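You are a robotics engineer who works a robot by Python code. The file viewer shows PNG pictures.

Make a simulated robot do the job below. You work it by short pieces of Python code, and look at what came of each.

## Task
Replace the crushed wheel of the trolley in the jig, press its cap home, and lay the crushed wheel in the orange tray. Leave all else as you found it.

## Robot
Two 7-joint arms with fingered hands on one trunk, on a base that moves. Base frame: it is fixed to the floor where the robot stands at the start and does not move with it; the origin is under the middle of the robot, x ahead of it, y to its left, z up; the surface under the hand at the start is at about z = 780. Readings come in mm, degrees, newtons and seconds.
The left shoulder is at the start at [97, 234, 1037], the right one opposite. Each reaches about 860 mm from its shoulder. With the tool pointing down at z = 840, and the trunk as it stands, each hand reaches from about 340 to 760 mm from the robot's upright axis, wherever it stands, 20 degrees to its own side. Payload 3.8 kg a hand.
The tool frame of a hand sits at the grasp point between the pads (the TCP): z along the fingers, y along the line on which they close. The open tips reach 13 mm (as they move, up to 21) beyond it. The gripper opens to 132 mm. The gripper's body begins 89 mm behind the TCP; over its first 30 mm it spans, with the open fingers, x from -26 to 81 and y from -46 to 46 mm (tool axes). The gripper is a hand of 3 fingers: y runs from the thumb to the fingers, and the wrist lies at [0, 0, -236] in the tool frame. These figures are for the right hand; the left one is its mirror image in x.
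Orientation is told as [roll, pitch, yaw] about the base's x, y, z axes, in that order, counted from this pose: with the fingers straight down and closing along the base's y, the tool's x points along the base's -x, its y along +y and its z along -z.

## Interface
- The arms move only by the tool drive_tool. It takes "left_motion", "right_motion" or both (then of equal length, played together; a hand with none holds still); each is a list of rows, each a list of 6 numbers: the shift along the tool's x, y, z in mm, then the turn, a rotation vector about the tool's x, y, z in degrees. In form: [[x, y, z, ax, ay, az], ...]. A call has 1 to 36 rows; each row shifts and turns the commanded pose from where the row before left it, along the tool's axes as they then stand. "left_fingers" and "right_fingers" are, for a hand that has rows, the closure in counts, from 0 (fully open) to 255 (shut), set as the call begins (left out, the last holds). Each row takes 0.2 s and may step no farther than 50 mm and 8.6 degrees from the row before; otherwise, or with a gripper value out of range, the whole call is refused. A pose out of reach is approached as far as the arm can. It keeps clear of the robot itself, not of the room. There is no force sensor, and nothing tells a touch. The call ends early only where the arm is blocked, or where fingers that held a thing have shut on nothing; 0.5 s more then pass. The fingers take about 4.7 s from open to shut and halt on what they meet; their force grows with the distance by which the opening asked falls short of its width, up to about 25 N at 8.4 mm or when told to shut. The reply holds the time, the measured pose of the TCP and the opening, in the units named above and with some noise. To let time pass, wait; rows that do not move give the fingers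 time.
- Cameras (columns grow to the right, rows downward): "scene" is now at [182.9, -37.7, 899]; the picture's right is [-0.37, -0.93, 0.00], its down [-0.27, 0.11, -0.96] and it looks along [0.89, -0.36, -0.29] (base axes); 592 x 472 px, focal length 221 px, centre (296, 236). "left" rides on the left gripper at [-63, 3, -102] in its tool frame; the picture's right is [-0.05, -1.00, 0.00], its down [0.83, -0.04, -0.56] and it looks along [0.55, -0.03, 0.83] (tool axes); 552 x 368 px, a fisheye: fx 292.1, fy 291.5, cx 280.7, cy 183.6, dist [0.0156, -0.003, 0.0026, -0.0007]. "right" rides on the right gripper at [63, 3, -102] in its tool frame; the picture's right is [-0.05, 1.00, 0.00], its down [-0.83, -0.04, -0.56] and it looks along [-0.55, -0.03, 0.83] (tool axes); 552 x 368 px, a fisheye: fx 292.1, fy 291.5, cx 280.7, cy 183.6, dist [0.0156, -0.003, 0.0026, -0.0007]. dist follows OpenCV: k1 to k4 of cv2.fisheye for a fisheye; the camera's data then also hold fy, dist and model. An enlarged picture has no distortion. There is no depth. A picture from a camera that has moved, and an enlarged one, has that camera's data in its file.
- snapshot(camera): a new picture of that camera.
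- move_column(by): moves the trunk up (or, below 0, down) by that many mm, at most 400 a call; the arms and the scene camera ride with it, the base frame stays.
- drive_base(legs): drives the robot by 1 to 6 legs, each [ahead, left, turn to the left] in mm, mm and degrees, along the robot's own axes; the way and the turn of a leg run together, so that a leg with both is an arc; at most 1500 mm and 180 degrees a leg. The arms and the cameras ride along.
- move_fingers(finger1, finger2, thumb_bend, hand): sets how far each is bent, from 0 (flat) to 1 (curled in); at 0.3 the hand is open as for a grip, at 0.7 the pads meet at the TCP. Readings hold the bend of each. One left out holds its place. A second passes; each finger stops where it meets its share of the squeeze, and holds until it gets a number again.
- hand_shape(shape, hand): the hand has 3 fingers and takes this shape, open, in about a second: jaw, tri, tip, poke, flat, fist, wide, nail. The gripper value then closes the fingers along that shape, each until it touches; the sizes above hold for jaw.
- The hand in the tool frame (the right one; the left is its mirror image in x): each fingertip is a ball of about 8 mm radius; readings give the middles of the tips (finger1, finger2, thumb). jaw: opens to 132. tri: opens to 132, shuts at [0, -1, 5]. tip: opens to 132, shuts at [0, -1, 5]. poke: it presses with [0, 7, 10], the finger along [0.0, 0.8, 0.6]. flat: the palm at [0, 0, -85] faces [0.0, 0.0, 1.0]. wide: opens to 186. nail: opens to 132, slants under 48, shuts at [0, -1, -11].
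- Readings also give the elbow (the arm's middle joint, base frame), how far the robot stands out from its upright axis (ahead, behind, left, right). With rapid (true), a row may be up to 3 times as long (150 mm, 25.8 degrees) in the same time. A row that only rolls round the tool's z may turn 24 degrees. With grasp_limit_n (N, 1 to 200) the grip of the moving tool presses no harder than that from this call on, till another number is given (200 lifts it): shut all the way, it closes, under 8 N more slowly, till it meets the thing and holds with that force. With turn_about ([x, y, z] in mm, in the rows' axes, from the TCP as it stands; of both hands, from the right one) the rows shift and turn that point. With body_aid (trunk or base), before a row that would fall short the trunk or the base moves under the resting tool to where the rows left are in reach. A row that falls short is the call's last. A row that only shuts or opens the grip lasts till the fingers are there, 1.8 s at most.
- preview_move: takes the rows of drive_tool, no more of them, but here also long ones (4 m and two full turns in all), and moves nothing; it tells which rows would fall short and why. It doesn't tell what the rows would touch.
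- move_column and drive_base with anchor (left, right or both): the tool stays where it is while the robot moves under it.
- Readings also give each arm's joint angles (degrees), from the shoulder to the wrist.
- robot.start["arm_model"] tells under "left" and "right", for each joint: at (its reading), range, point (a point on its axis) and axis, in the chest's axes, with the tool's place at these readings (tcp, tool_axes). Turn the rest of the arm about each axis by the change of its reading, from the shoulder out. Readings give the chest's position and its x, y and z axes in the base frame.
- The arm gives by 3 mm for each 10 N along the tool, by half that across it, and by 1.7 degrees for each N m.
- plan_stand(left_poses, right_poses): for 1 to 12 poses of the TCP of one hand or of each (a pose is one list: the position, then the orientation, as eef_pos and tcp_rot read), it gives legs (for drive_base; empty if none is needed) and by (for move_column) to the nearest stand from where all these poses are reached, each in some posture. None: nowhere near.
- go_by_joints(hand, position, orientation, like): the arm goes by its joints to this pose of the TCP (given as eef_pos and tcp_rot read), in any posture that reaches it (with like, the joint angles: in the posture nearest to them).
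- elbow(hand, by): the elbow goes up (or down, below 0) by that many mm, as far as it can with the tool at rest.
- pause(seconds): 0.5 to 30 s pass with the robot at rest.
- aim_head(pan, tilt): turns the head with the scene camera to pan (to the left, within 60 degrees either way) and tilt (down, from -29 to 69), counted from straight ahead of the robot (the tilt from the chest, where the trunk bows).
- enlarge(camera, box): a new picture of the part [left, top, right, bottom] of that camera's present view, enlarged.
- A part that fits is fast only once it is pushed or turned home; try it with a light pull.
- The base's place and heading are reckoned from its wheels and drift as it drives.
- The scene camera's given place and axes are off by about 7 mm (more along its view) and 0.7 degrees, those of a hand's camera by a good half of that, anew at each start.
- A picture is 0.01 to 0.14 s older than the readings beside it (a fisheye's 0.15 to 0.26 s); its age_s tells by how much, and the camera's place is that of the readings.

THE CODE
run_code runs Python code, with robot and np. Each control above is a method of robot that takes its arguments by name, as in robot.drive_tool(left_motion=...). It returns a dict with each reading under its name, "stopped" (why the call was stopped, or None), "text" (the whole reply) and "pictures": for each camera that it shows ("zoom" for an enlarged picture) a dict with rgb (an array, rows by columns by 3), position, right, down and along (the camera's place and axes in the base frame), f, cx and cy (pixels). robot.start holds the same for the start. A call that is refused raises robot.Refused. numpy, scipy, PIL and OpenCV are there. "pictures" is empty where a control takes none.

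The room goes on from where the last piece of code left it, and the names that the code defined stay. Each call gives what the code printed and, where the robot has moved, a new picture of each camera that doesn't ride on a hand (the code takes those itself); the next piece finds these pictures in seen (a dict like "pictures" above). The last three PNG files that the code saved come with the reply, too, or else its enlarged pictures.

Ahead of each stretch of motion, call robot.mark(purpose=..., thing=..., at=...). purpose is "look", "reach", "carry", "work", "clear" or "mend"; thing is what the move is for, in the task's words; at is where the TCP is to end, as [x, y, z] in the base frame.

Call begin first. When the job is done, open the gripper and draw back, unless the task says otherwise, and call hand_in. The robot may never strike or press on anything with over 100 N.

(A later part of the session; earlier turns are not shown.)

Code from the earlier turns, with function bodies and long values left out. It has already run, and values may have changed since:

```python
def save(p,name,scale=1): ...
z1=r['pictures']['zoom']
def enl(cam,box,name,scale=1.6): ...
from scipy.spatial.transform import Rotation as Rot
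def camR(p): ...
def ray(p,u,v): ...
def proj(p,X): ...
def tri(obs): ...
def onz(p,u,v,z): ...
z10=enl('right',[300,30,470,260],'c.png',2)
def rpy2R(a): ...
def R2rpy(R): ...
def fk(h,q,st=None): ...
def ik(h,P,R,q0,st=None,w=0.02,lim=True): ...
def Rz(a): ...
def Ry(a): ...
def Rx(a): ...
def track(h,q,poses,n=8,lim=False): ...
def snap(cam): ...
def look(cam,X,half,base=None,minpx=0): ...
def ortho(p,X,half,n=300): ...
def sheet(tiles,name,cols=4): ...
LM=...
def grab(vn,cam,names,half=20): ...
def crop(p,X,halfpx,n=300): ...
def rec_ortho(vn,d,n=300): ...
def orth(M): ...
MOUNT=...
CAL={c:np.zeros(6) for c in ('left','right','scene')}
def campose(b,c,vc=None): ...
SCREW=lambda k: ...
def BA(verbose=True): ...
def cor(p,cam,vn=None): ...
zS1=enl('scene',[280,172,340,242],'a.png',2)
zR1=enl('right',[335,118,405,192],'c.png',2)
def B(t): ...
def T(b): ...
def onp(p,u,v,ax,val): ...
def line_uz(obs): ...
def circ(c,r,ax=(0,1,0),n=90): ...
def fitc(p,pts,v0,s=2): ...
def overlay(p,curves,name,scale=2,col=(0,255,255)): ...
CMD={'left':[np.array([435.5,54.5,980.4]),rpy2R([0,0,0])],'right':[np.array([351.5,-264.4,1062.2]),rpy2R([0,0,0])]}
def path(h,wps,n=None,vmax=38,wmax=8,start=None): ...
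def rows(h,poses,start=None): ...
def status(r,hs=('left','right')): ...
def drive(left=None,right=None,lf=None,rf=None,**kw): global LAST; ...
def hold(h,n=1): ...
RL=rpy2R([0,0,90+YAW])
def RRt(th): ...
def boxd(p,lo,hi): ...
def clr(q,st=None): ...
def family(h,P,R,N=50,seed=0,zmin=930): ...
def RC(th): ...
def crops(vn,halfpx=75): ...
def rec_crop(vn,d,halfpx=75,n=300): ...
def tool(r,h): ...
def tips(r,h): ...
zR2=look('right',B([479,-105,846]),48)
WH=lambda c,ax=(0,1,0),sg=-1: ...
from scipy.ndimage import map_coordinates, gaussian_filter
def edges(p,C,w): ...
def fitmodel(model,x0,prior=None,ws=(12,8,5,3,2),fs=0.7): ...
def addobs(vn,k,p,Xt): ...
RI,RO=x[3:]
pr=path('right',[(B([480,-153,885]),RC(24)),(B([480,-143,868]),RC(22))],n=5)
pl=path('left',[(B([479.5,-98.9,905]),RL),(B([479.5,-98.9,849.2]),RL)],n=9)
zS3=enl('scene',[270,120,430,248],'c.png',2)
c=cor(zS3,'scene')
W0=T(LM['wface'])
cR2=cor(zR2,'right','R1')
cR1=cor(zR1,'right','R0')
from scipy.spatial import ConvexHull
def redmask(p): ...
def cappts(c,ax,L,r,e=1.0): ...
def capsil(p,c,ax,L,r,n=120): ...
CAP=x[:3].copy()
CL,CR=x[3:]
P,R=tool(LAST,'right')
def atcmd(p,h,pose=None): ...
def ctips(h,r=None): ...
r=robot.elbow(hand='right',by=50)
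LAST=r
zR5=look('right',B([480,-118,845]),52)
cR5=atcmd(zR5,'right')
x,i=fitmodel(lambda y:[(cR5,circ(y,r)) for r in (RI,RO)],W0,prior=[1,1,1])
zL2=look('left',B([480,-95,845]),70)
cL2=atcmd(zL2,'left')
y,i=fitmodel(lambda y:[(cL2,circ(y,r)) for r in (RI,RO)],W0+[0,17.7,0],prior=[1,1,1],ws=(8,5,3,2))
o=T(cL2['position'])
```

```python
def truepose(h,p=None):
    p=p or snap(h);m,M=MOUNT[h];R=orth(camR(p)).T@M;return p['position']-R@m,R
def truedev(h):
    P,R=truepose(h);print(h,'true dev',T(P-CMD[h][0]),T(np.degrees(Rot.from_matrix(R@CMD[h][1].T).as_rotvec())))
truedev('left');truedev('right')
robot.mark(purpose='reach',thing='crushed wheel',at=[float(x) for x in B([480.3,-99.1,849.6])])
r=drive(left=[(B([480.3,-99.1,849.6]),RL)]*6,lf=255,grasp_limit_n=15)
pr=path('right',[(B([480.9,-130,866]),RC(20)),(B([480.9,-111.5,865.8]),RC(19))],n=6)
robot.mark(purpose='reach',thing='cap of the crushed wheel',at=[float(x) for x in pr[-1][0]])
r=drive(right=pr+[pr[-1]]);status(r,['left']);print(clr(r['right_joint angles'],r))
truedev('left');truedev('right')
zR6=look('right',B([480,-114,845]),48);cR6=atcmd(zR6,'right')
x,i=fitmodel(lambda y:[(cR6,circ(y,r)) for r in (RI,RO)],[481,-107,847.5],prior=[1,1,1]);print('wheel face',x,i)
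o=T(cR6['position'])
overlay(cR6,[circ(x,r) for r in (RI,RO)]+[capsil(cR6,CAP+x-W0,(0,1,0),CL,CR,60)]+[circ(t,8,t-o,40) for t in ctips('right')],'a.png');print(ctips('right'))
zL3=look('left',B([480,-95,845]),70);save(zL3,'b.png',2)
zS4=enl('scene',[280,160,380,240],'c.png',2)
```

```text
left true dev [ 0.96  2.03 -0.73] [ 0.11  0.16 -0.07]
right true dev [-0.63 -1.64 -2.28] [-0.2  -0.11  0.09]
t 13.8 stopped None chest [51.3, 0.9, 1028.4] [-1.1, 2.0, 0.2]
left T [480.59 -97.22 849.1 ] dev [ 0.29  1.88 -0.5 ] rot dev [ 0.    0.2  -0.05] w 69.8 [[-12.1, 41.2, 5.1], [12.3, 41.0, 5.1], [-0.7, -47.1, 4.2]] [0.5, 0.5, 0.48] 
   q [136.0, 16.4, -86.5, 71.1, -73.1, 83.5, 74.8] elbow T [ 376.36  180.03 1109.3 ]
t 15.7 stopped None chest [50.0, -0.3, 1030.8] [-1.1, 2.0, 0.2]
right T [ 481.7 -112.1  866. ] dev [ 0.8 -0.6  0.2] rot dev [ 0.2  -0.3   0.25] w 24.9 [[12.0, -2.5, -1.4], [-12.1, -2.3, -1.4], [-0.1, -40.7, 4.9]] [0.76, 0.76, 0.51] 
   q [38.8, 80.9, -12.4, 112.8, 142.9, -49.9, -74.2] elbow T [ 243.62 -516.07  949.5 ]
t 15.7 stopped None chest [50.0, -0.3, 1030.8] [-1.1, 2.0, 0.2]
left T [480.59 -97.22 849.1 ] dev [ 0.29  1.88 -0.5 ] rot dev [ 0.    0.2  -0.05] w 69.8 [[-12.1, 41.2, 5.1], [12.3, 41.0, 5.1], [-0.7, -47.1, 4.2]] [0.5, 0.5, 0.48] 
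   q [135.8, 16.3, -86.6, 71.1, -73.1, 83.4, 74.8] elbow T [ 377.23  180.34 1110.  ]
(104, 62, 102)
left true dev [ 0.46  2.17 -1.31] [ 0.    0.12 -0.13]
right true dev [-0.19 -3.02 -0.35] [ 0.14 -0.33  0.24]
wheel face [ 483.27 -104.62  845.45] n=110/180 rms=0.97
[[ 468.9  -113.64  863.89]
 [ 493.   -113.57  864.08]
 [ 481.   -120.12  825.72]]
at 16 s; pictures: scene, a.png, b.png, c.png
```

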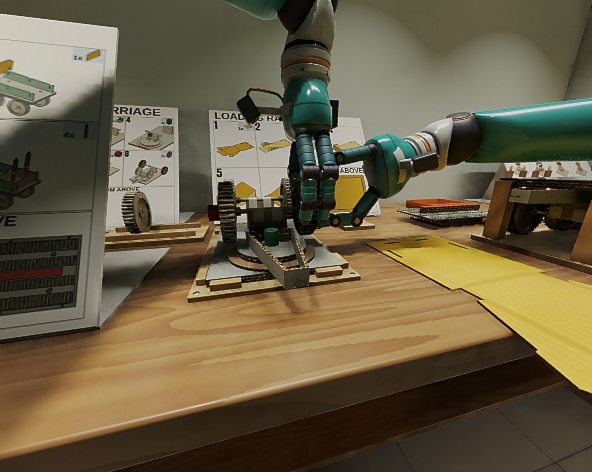

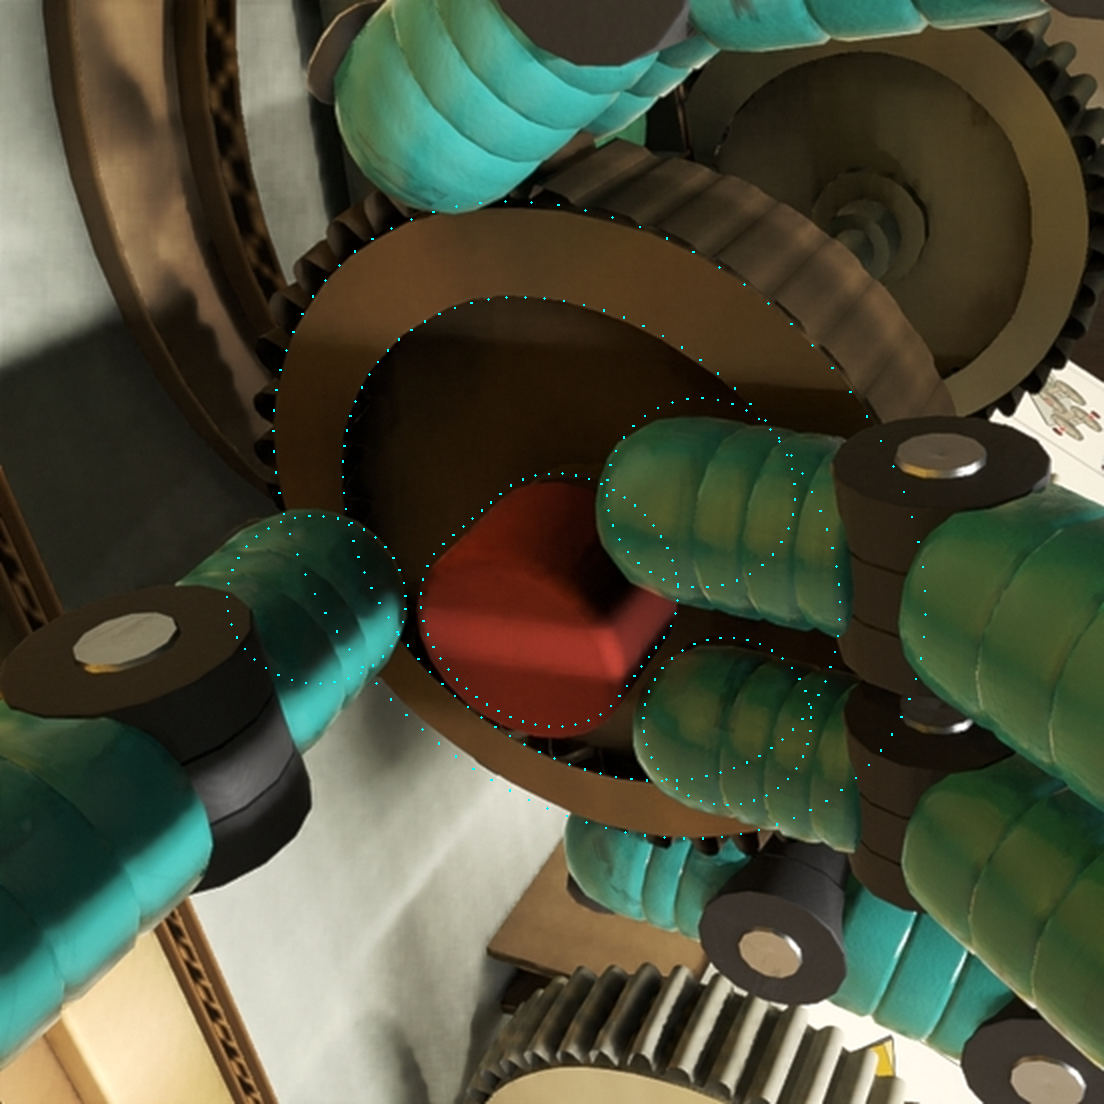

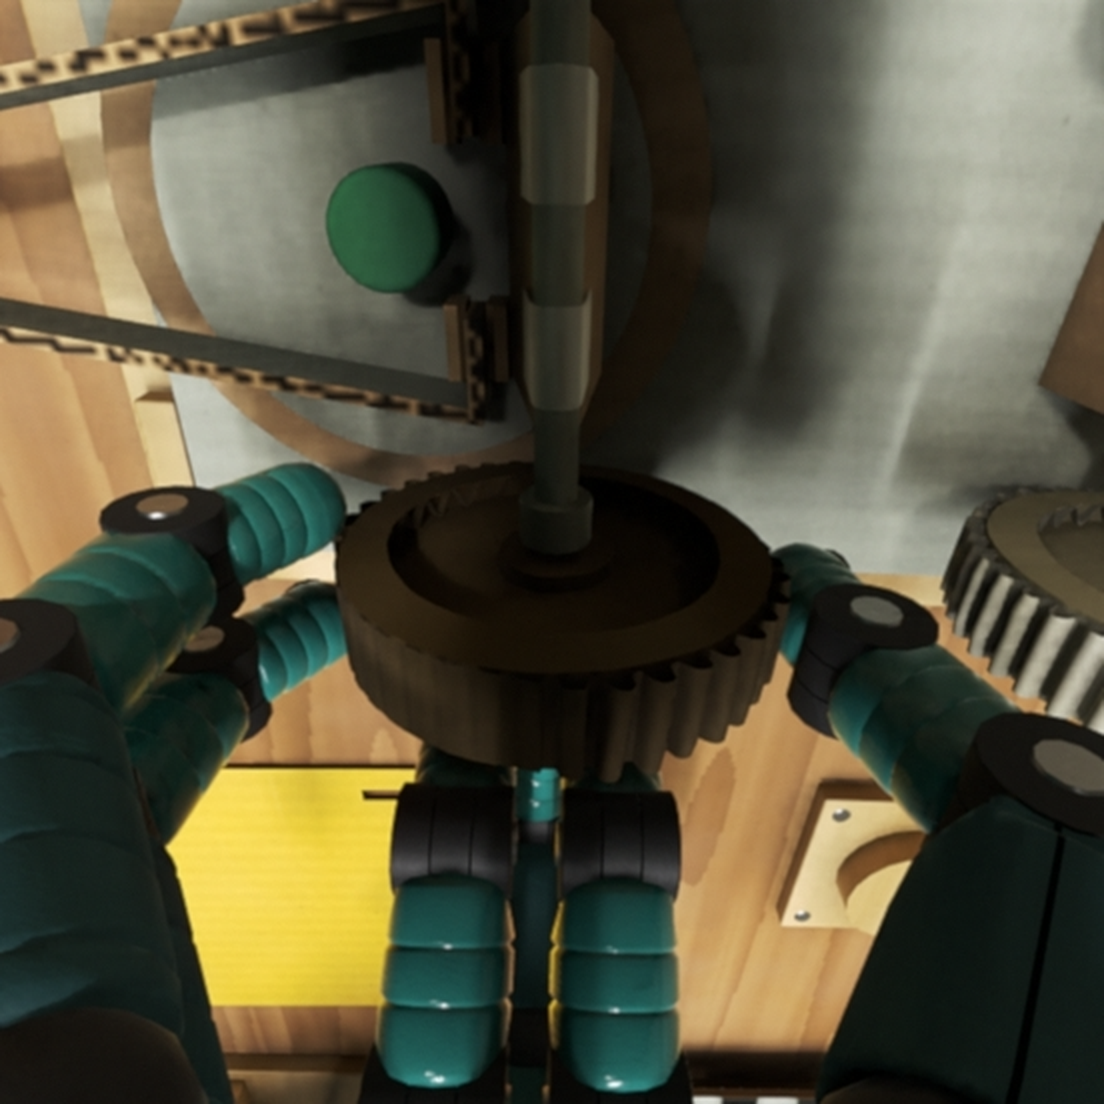

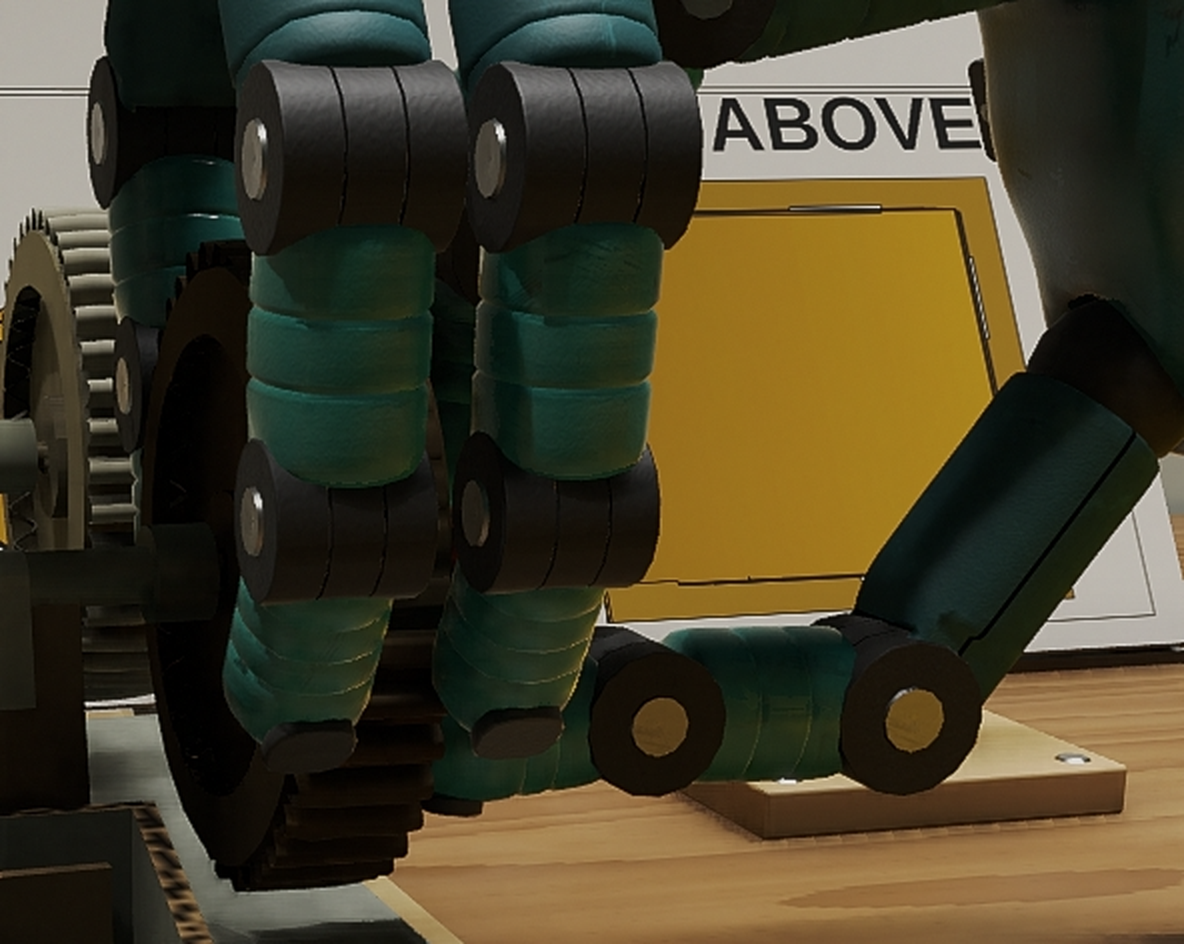

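```python
def axv(yaw,pit=0): return Rz(yaw)@Rx(pit)@np.array([0,1.,0])
x,i=fitmodel(lambda y:[(cR6,circ(y[:3],r,axv(y[3],y[4]))) for r in (27.2,35.45)],[482.4,-106,846,1.5,0],prior=[1,1,1,1,1]);print('wheel face',x,i)
y,i=fitmodel(lambda y:[(cR6,capsil(cR6,y,axv(1.5),CL,CR))],x[:3]+[0.4,-7,0],prior=[0.5,0.3,0.5],ws=(6,4,2));print('cap',y,i)
overlay(cR6,[circ(x[:3],r,axv(x[3],x[4])) for r in (27.2,35.45)]+[capsil(cR6,y,axv(1.5),CL,CR,60)],'a.png')
zS5=enl('scene',[262,245,332,301],'b.png',2)
c1=cor(z1,'scene','S0');c10=cor(z10,'right','R0')
for a,b in (((366,347),(615,145)),((289,356),(717,154))):
    X,e=tri([(c1,*a),(c10,b[0]/2,b[1]/2)]);print('drawbar corner',T(X),e,proj(cor(zS5,'scene'),X)*2)
```

```text
wheel face [ 481.85 -107.28  847.45    2.02    1.41] n=115/180 rms=0.97
cap [ 483.62 -112.89  846.25] n=96/120 rms=0.81
drawbar corner [339.09 -59.41 819.9 ] [3.1, 3.1] [[759.8  419.63]]
drawbar corner [337.86 -35.07 822.2 ] [0.3, 0.3] [[267.15 445.91]]
at 16 s; pictures: a.png, b.png
```

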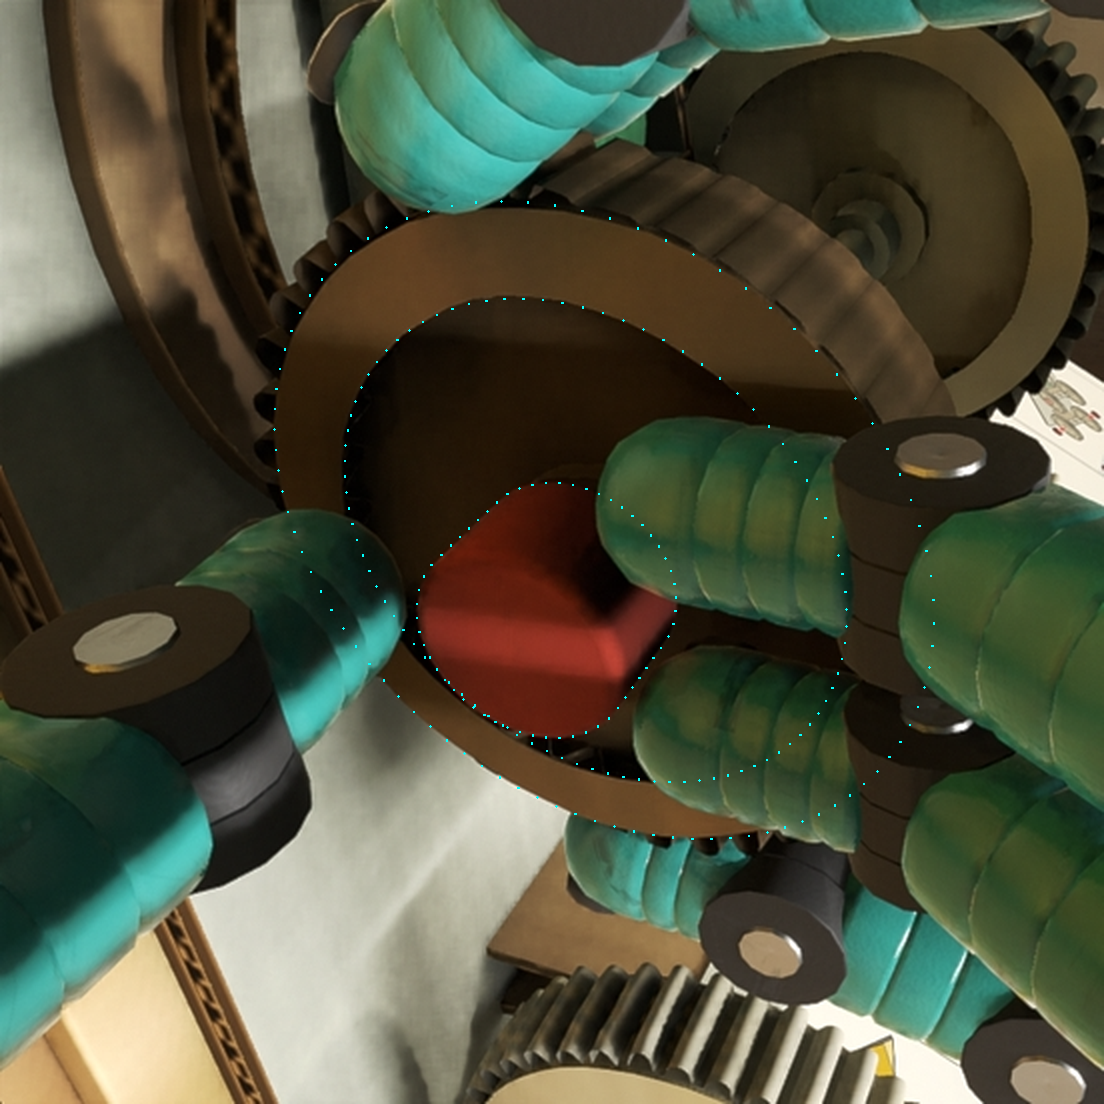

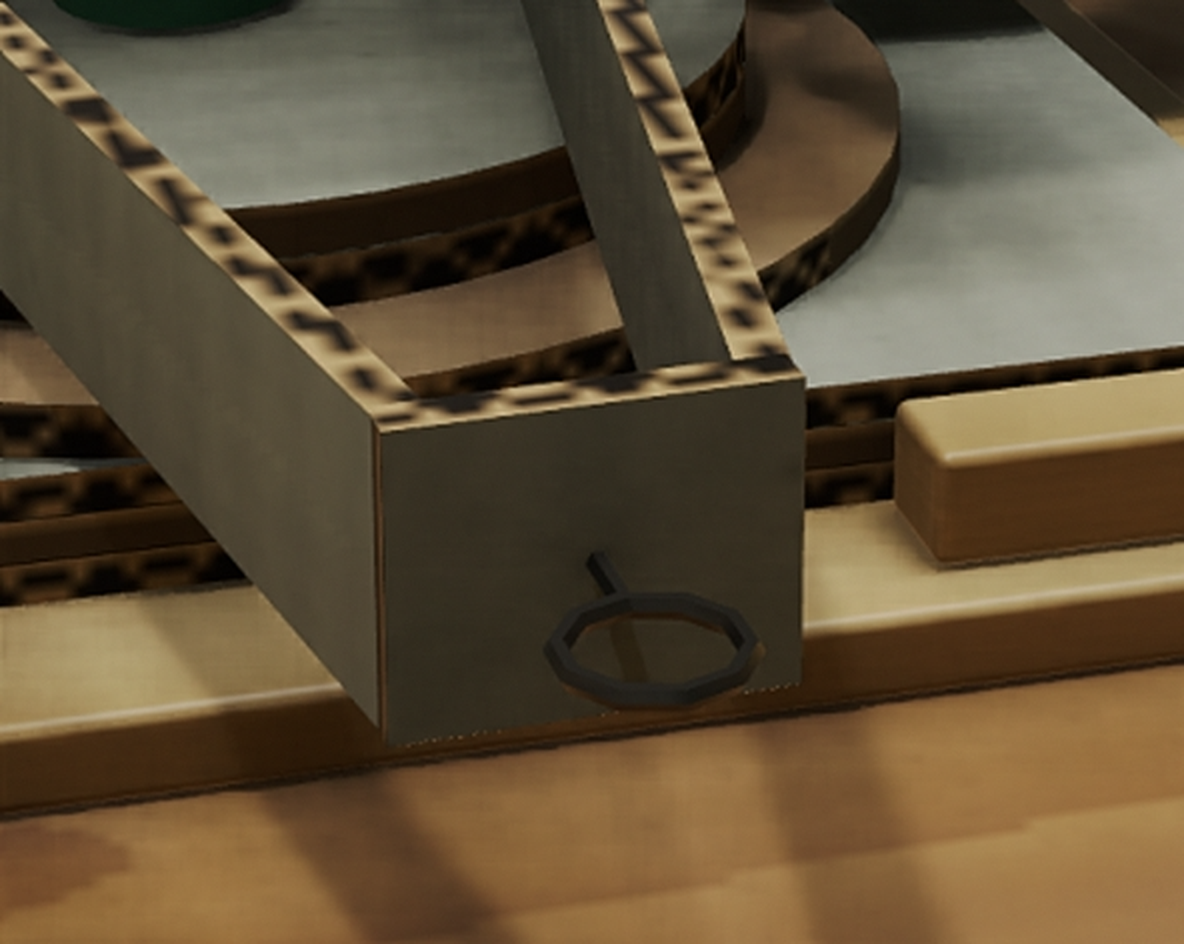

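```python
RG=Rz(2.0)@RC(19.5)
pr=path('right',[(B([483.2,-111.0,863.2]),RG)],n=3)
r=drive(right=pr+[pr[-1]]);print(clr(r['right_joint angles'],r));truedev('right')
zR7=look('right',B([482,-114,845]),40);cR7=atcmd(zR7,'right')
y,i=fitmodel(lambda y:[(cR7,capsil(cR7,y,axv(2.2),CL,CR))],[483.6,-112.9,846.2],prior=[1,0.6,1],ws=(20,12,6,4,2));print('cap',y,i);print(ctips('right'))
o=T(cR7['position']);overlay(cR7,[capsil(cR7,y,axv(2.2),CL,CR,60)]+[circ(t,8,t-o,40) for t in ctips('right')],'a.png')
zL4=look('left',B([480,-95,845]),70);save(zL4,'b.png',2)
```

```text
t 17.0 stopped None chest [50.1, -0.3, 1030.8] [-1.1, 2.0, 0.2]
right T [ 482.93 -109.92  863.1 ] dev [-0.27  1.08 -0.1 ] rot dev [ 0.2  -0.09 -0.35] w 25.7 [[11.5, -1.3, -2.8], [-12.5, -2.3, -2.9], [-0.1, -40.7, 4.9]] [0.76, 0.76, 0.51] 
   q [41.3, 80.1, -14.1, 111.3, 142.1, -52.0, -74.0] elbow T [ 252.15 -514.97  950.  ]
(108, 60, 95)
right true dev [ 0.14 -0.8   2.09] [ 0.13 -0.22 -0.23]
cap [ 484.34 -113.12  845.73] n=95/120 rms=0.63
[[ 471.81 -114.47  862.91]
 [ 495.81 -114.06  862.  ]
 [ 483.61 -119.96  823.2 ]]
at 17 s; pictures: scene, a.png, b.png
```

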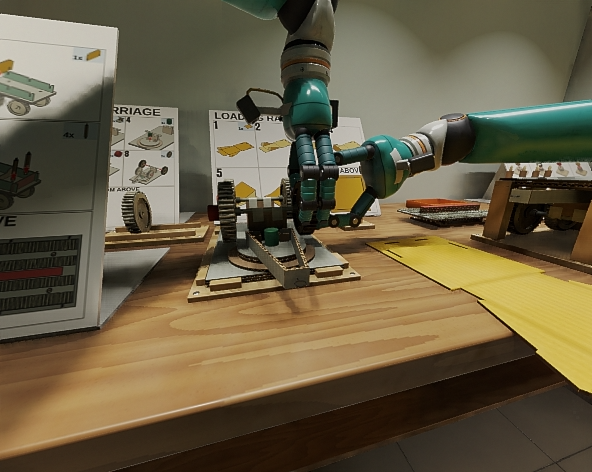

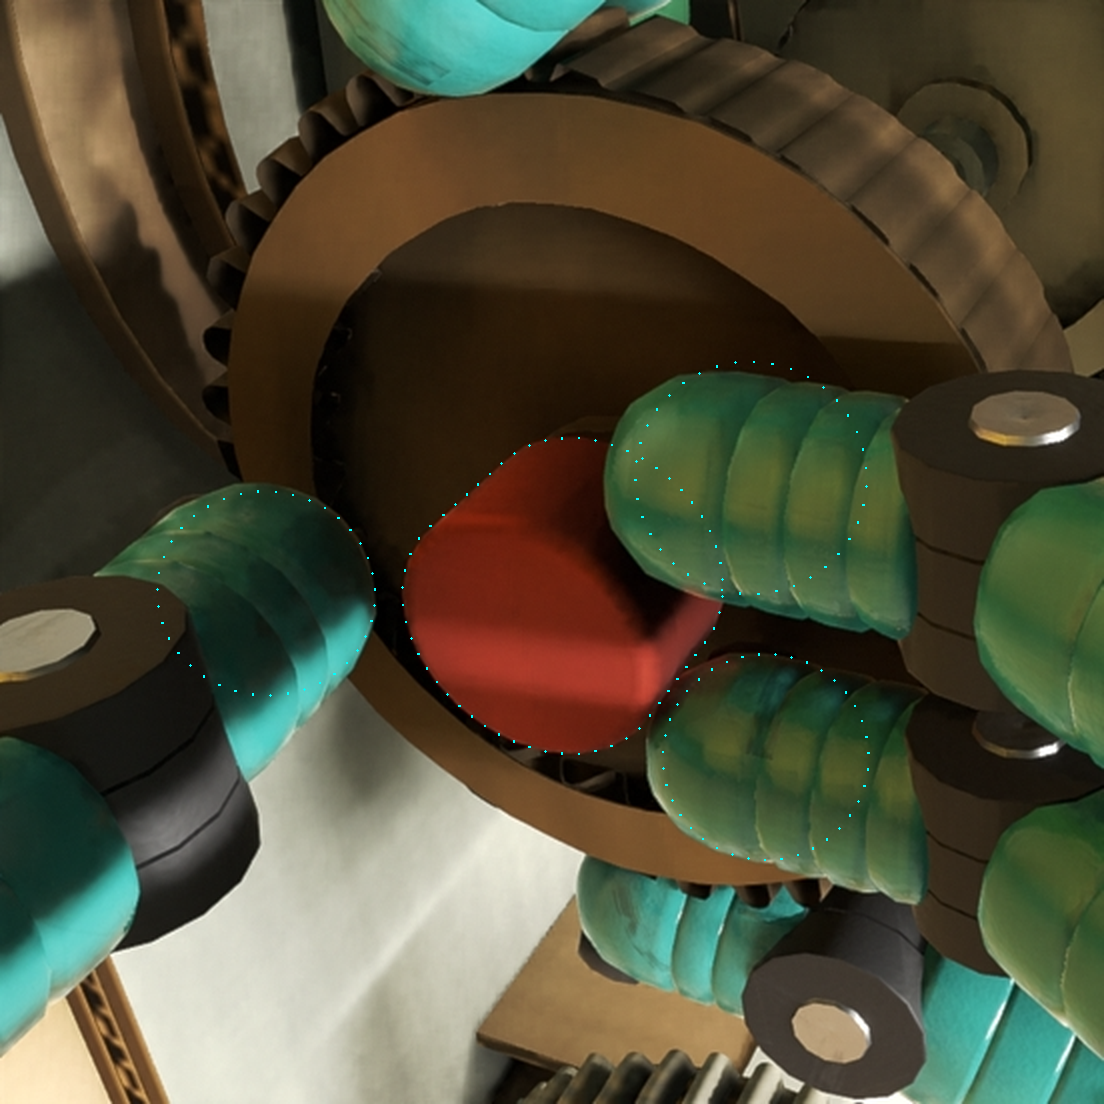

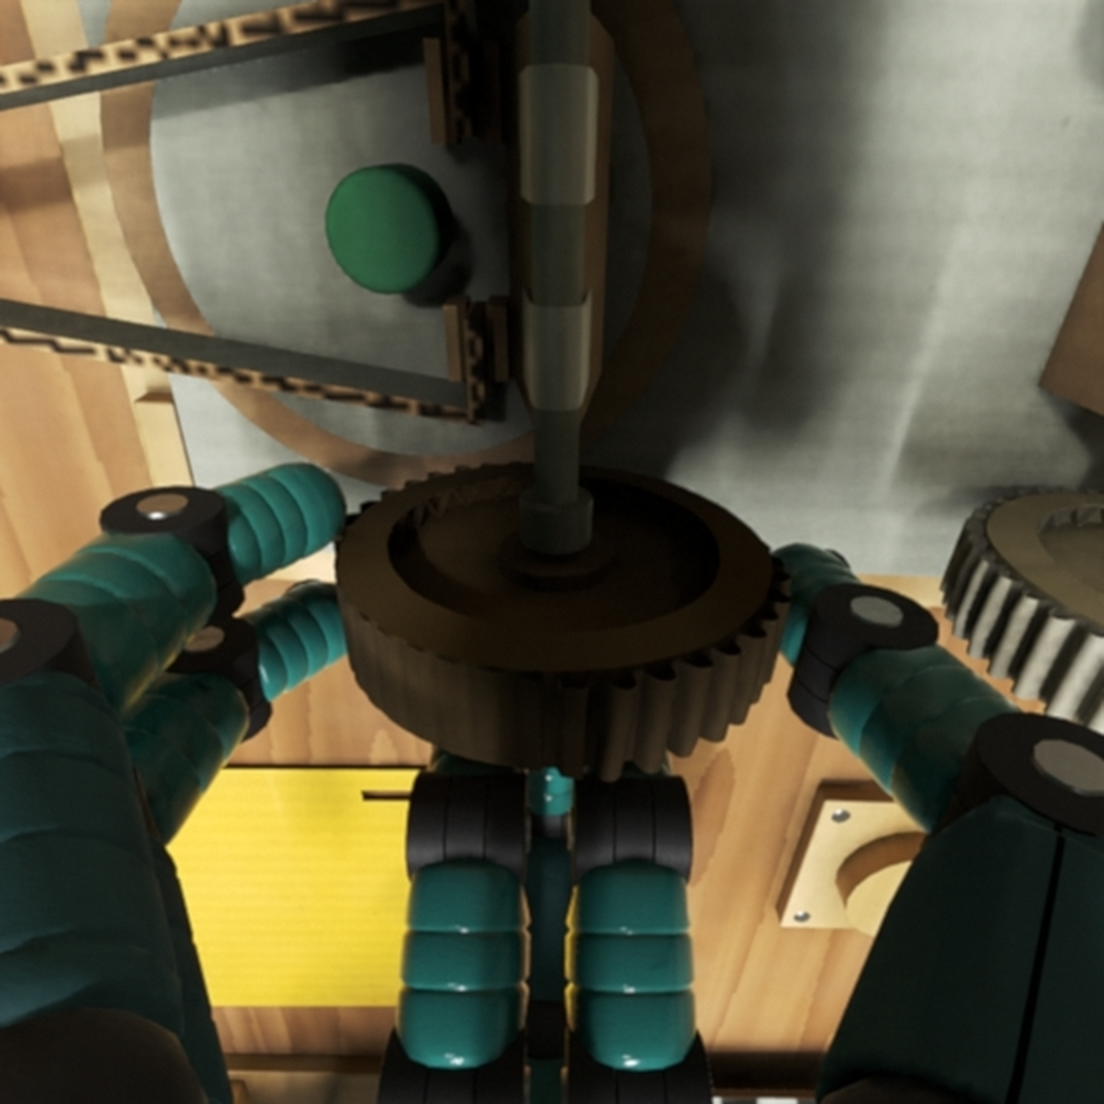

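```python
robot.mark(purpose='reach',thing='cap of the crushed wheel',at=[float(x) for x in CMD['right'][0]])
r=robot.move_fingers(finger1=0.81,finger2=0.81,thumb_bend=0.62,hand='right');LAST=r;status(r,['right'])
def capview(x0,yaw,name='a.png',half=40,pit=0):
    z=look('right',B(x0),half);c=atcmd(z,'right')
    y,i=fitmodel(lambda y:[(c,capsil(c,y,axv(yaw,pit),CL,CR))],x0,prior=[1,0.6,1],ws=(20,12,6,4,2));print('cap',y,i);print(ctips('right'))
    o=T(c['position']);overlay(c,[capsil(c,y,axv(yaw,pit),CL,CR,60)]+[circ(t,8,t-o,40) for t in ctips('right')],name);return z,c,y
zR8,cR8,y=capview([484.3,-113.1,845.7],2.2)
zL4=look('left',B([480,-95,845]),70);save(zL4,'b.png',2)
```

```text
t 17.9 stopped None chest [49.9, -0.2, 1030.8] [-1.1, 2.0, 0.2]
right T [ 482.84 -110.03  863.5 ] dev [-0.36  0.97  0.3 ] rot dev [ 0.11 -0.2  -0.35] w 19.0 [[11.6, -5.2, -8.4], [-11.8, -6.0, -8.6], [0.1, -33.3, 6.7]] [0.79, 0.79, 0.59] 
   q [41.3, 80.2, -14.1, 111.3, 142.1, -52.0, -73.9] elbow T [ 249.51 -511.68  949.4 ]
cap [ 484.25 -112.79  844.59] n=80/120 rms=0.65
[[ 471.94 -121.05  861.1 ]
 [ 495.35 -120.69  860.41]
 [ 483.27 -115.8   829.57]]
at 18 s; pictures: scene, a.png, b.png
```

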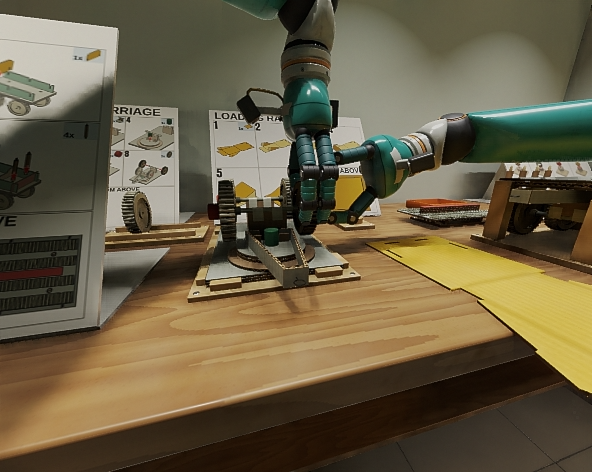

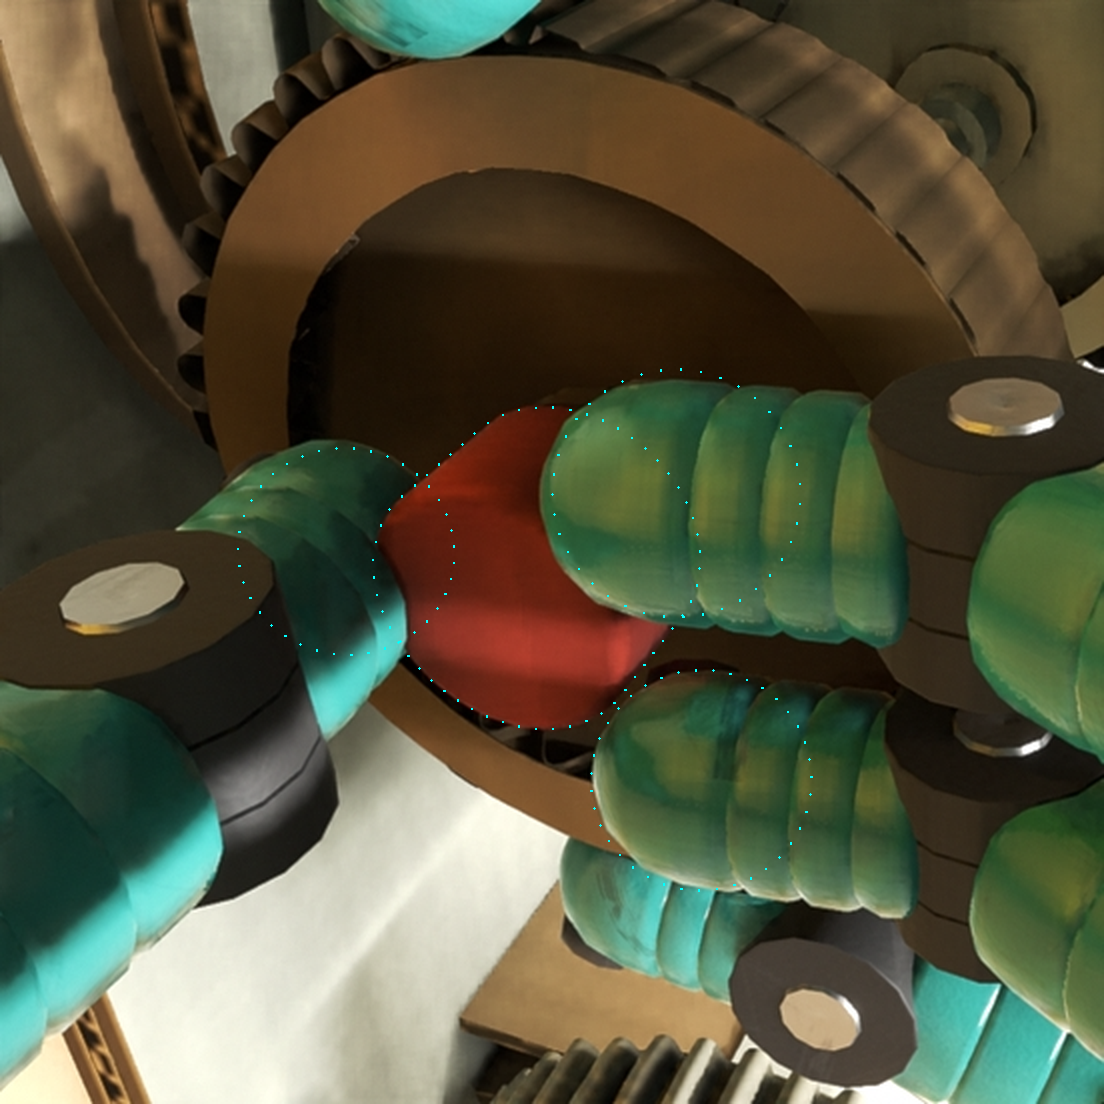

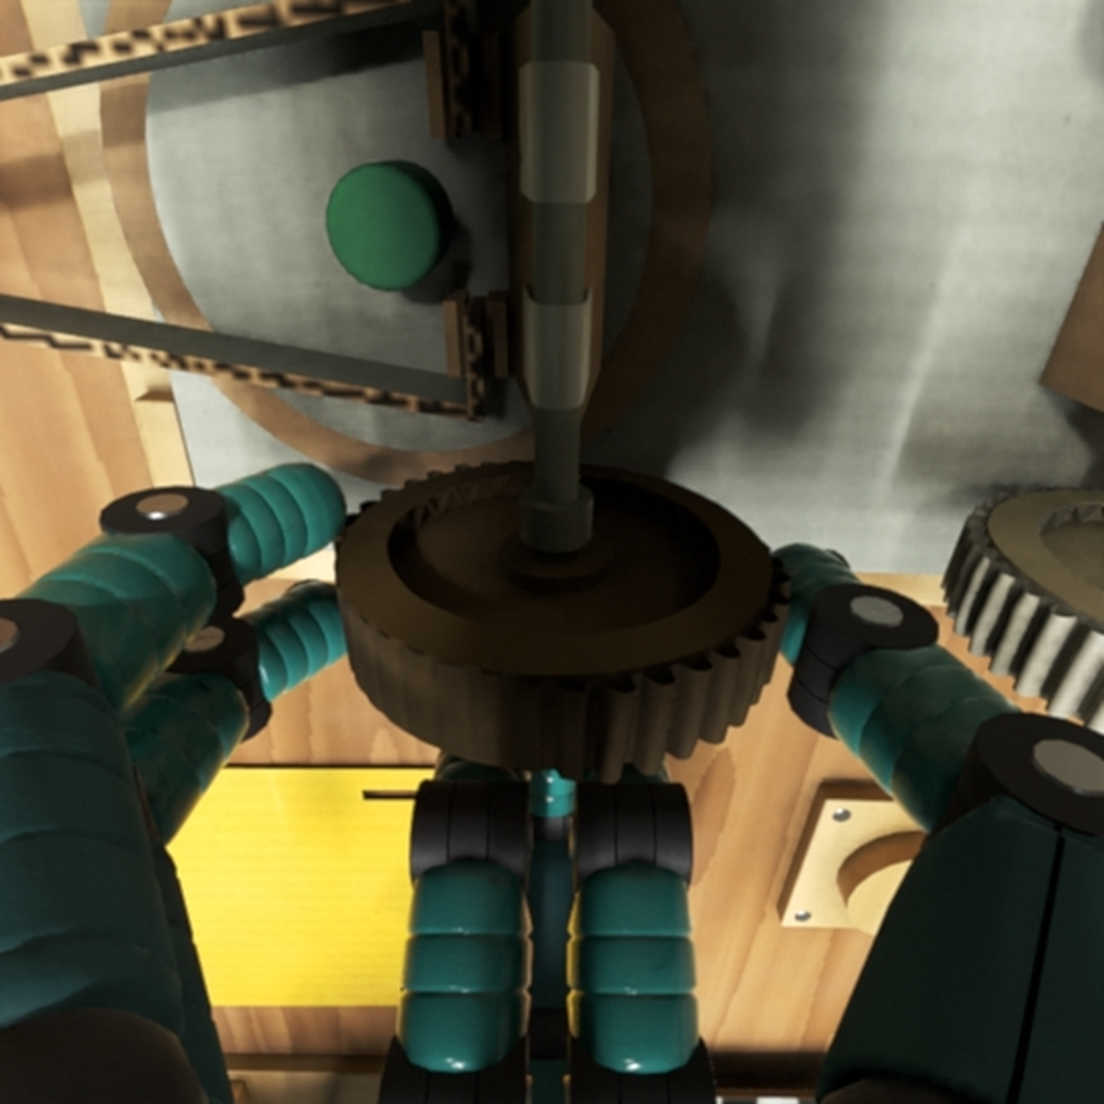

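```python
robot.mark(purpose='mend',thing='cap of the crushed wheel',at=[float(x) for x in B([483.6,-110.6,861.4])])
r=robot.move_fingers(finger1=0.77,finger2=0.77,thumb_bend=0.55,hand='right');LAST=r;status(r,['right'])
pr=path('right',[(B([483.6,-110.6,861.4]),RG)],n=2)
r=drive(right=pr)
zR8,cR8,y=capview([484.3,-113.1,845.0],2.2)
```

```text
t 19.2 stopped None chest [50.0, -0.3, 1030.8] [-1.1, 2.0, 0.2]
right T [ 482.84 -110.03  863.  ] dev [-0.36  0.97 -0.2 ] rot dev [ 0.21 -0.19 -0.35] w 21.1 [[11.8, -3.2, -5.5], [-12.7, -3.7, -5.0], [0.1, -35.5, 5.7]] [0.77, 0.77, 0.54] 
   q [41.3, 80.1, -14.1, 111.2, 142.1, -52.0, -74.1] elbow T [ 252.47 -514.33  944.2 ]
t 20.1 stopped None chest [49.8, -0.2, 1030.8] [-1.1, 2.0, 0.2]
right T [ 485.04 -110.66  864.1 ] dev [ 1.44 -0.06  2.7 ] rot dev [ 0.2  -0.09 -0.35] w 21.2 [[12.0, -2.4, -4.7], [-12.0, -3.0, -6.9], [-0.4, -36.2, 5.3]] [0.77, 0.78, 0.56] 
   q [41.5, 79.9, -14.3, 111.0, 142.0, -52.2, -74.0] elbow T [ 250.7  -511.53  945.2 ]
cap [ 483.95 -111.96  844.04] n=94/120 rms=0.55
[[ 471.79 -116.25  860.71]
 [ 495.85 -117.68  860.88]
 [ 484.25 -117.67  825.51]]
at 20 s; pictures: scene, a.png
```

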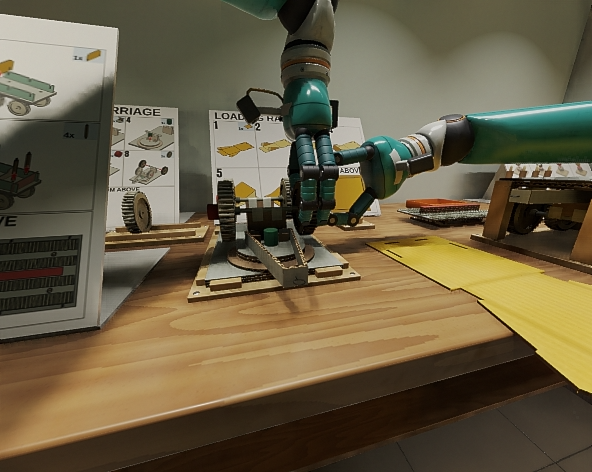

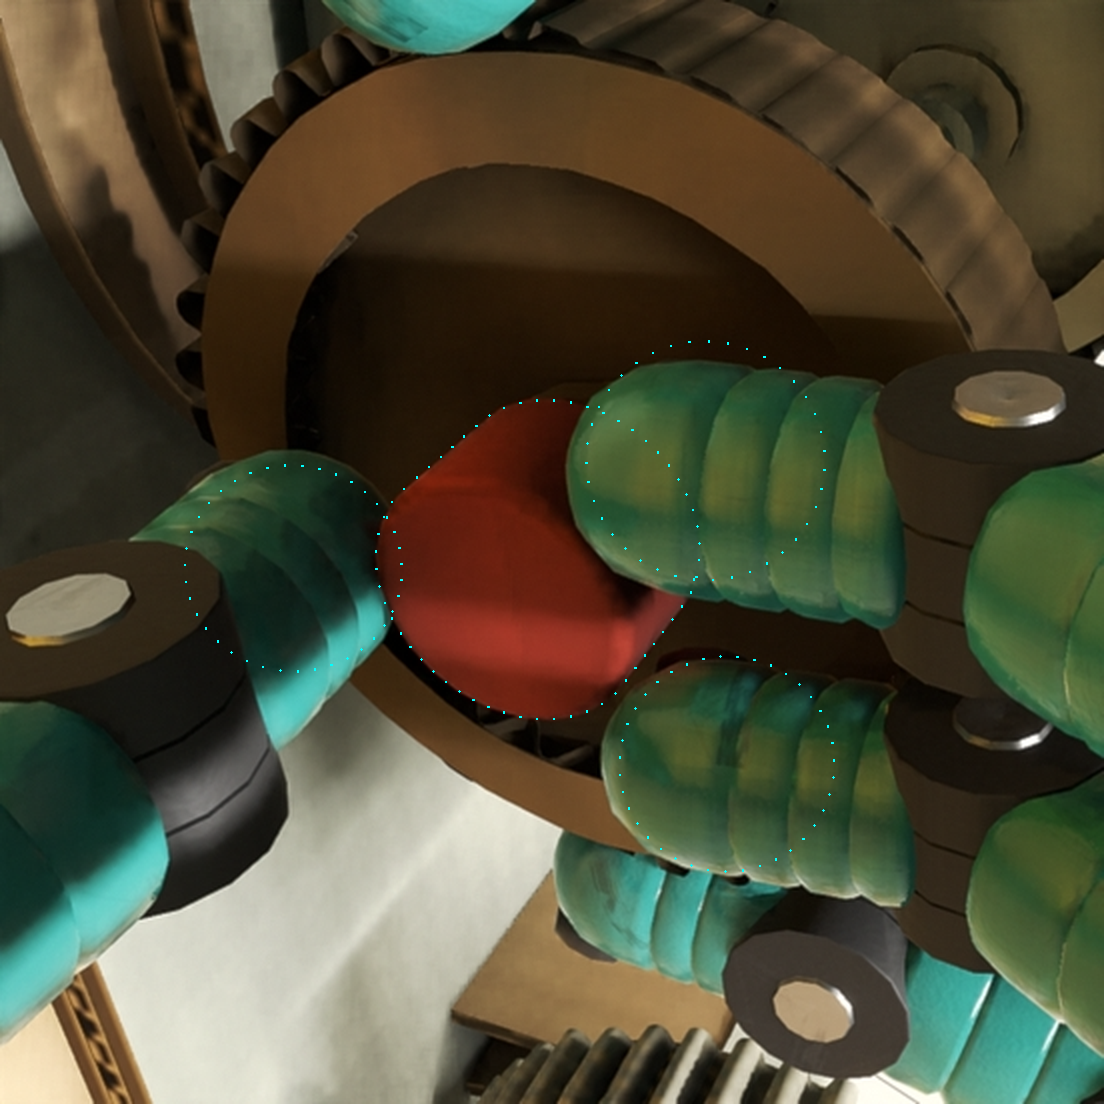

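```python
r=drive(right=[(B([483.6,-110.0,863.4]),RG),(B([483.6,-108.6,863.4]),RG),(B([483.6,-108.2,862.6]),RG),(B([483.6,-108.2,861.4]),RG)])
zR8,cR8,y=capview([484,-112.5,844.5],2.2,'b.png')
r=robot.move_fingers(thumb_bend=0.64,hand='right');LAST=r;status(r)
zR9,cR9,y=capview([484,-112.5,845.0],2.2)
```

```text
t 21.4 stopped None chest [49.8, -0.3, 1030.8] [-1.1, 2.0, 0.2]
right T [ 484.92 -108.15  862.8 ] dev [1.32 0.05 1.4 ] rot dev [ 0.2   0.01 -0.25] w 20.4 [[12.0, -2.4, -4.7], [-12.1, -2.8, -4.7], [0.4, -34.7, 5.0]] [0.77, 0.77, 0.55] 
   q [42.0, 79.6, -14.6, 110.9, 141.7, -52.3, -73.6] elbow T [ 253.83 -512.34  947.9 ]
cap [ 484.09 -110.74  844.01] n=90/120 rms=0.59
[[ 471.79 -113.85  860.71]
 [ 495.88 -113.14  860.33]
 [ 483.44 -115.08  827.02]]
t 22.4 stopped None chest [50.0, -0.3, 1030.7] [-1.1, 2.0, 0.2]
left T [480.52 -96.72 849.2 ] dev [ 0.22  2.38 -0.4 ] rot dev [0.2  0.2  0.05] w 69.7 [[-12.1, 41.2, 5.1], [12.3, 41.0, 5.1], [-0.7, -47.1, 4.2]] [0.5, 0.5, 0.48] 
   q [135.8, 16.5, -86.6, 71.3, -73.1, 83.5, 74.8] elbow T [ 377.39  181.47 1108.8 ]
right T [ 484.63 -109.8   861.7 ] dev [ 1.03 -1.6   0.3 ] rot dev [-0.    0.1  -0.05] w 17.9 [[12.0, 0.3, -2.8], [-12.1, -0.9, -2.7], [-0.4, -30.1, 6.6]] [0.75, 0.76, 0.61] 
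   q [41.9, 79.5, -14.7, 110.7, 141.6, -52.5, -73.8] elbow T [ 252.21 -511.54  942.3 ]
cap [ 483.93 -111.5   847.56] n=65/120 rms=0.90
[[ 471.7  -111.16  862.62]
 [ 495.79 -110.62  861.45]
 [ 484.13 -112.01  830.82]]
at 22 s; pictures: scene, b.png, a.png
```

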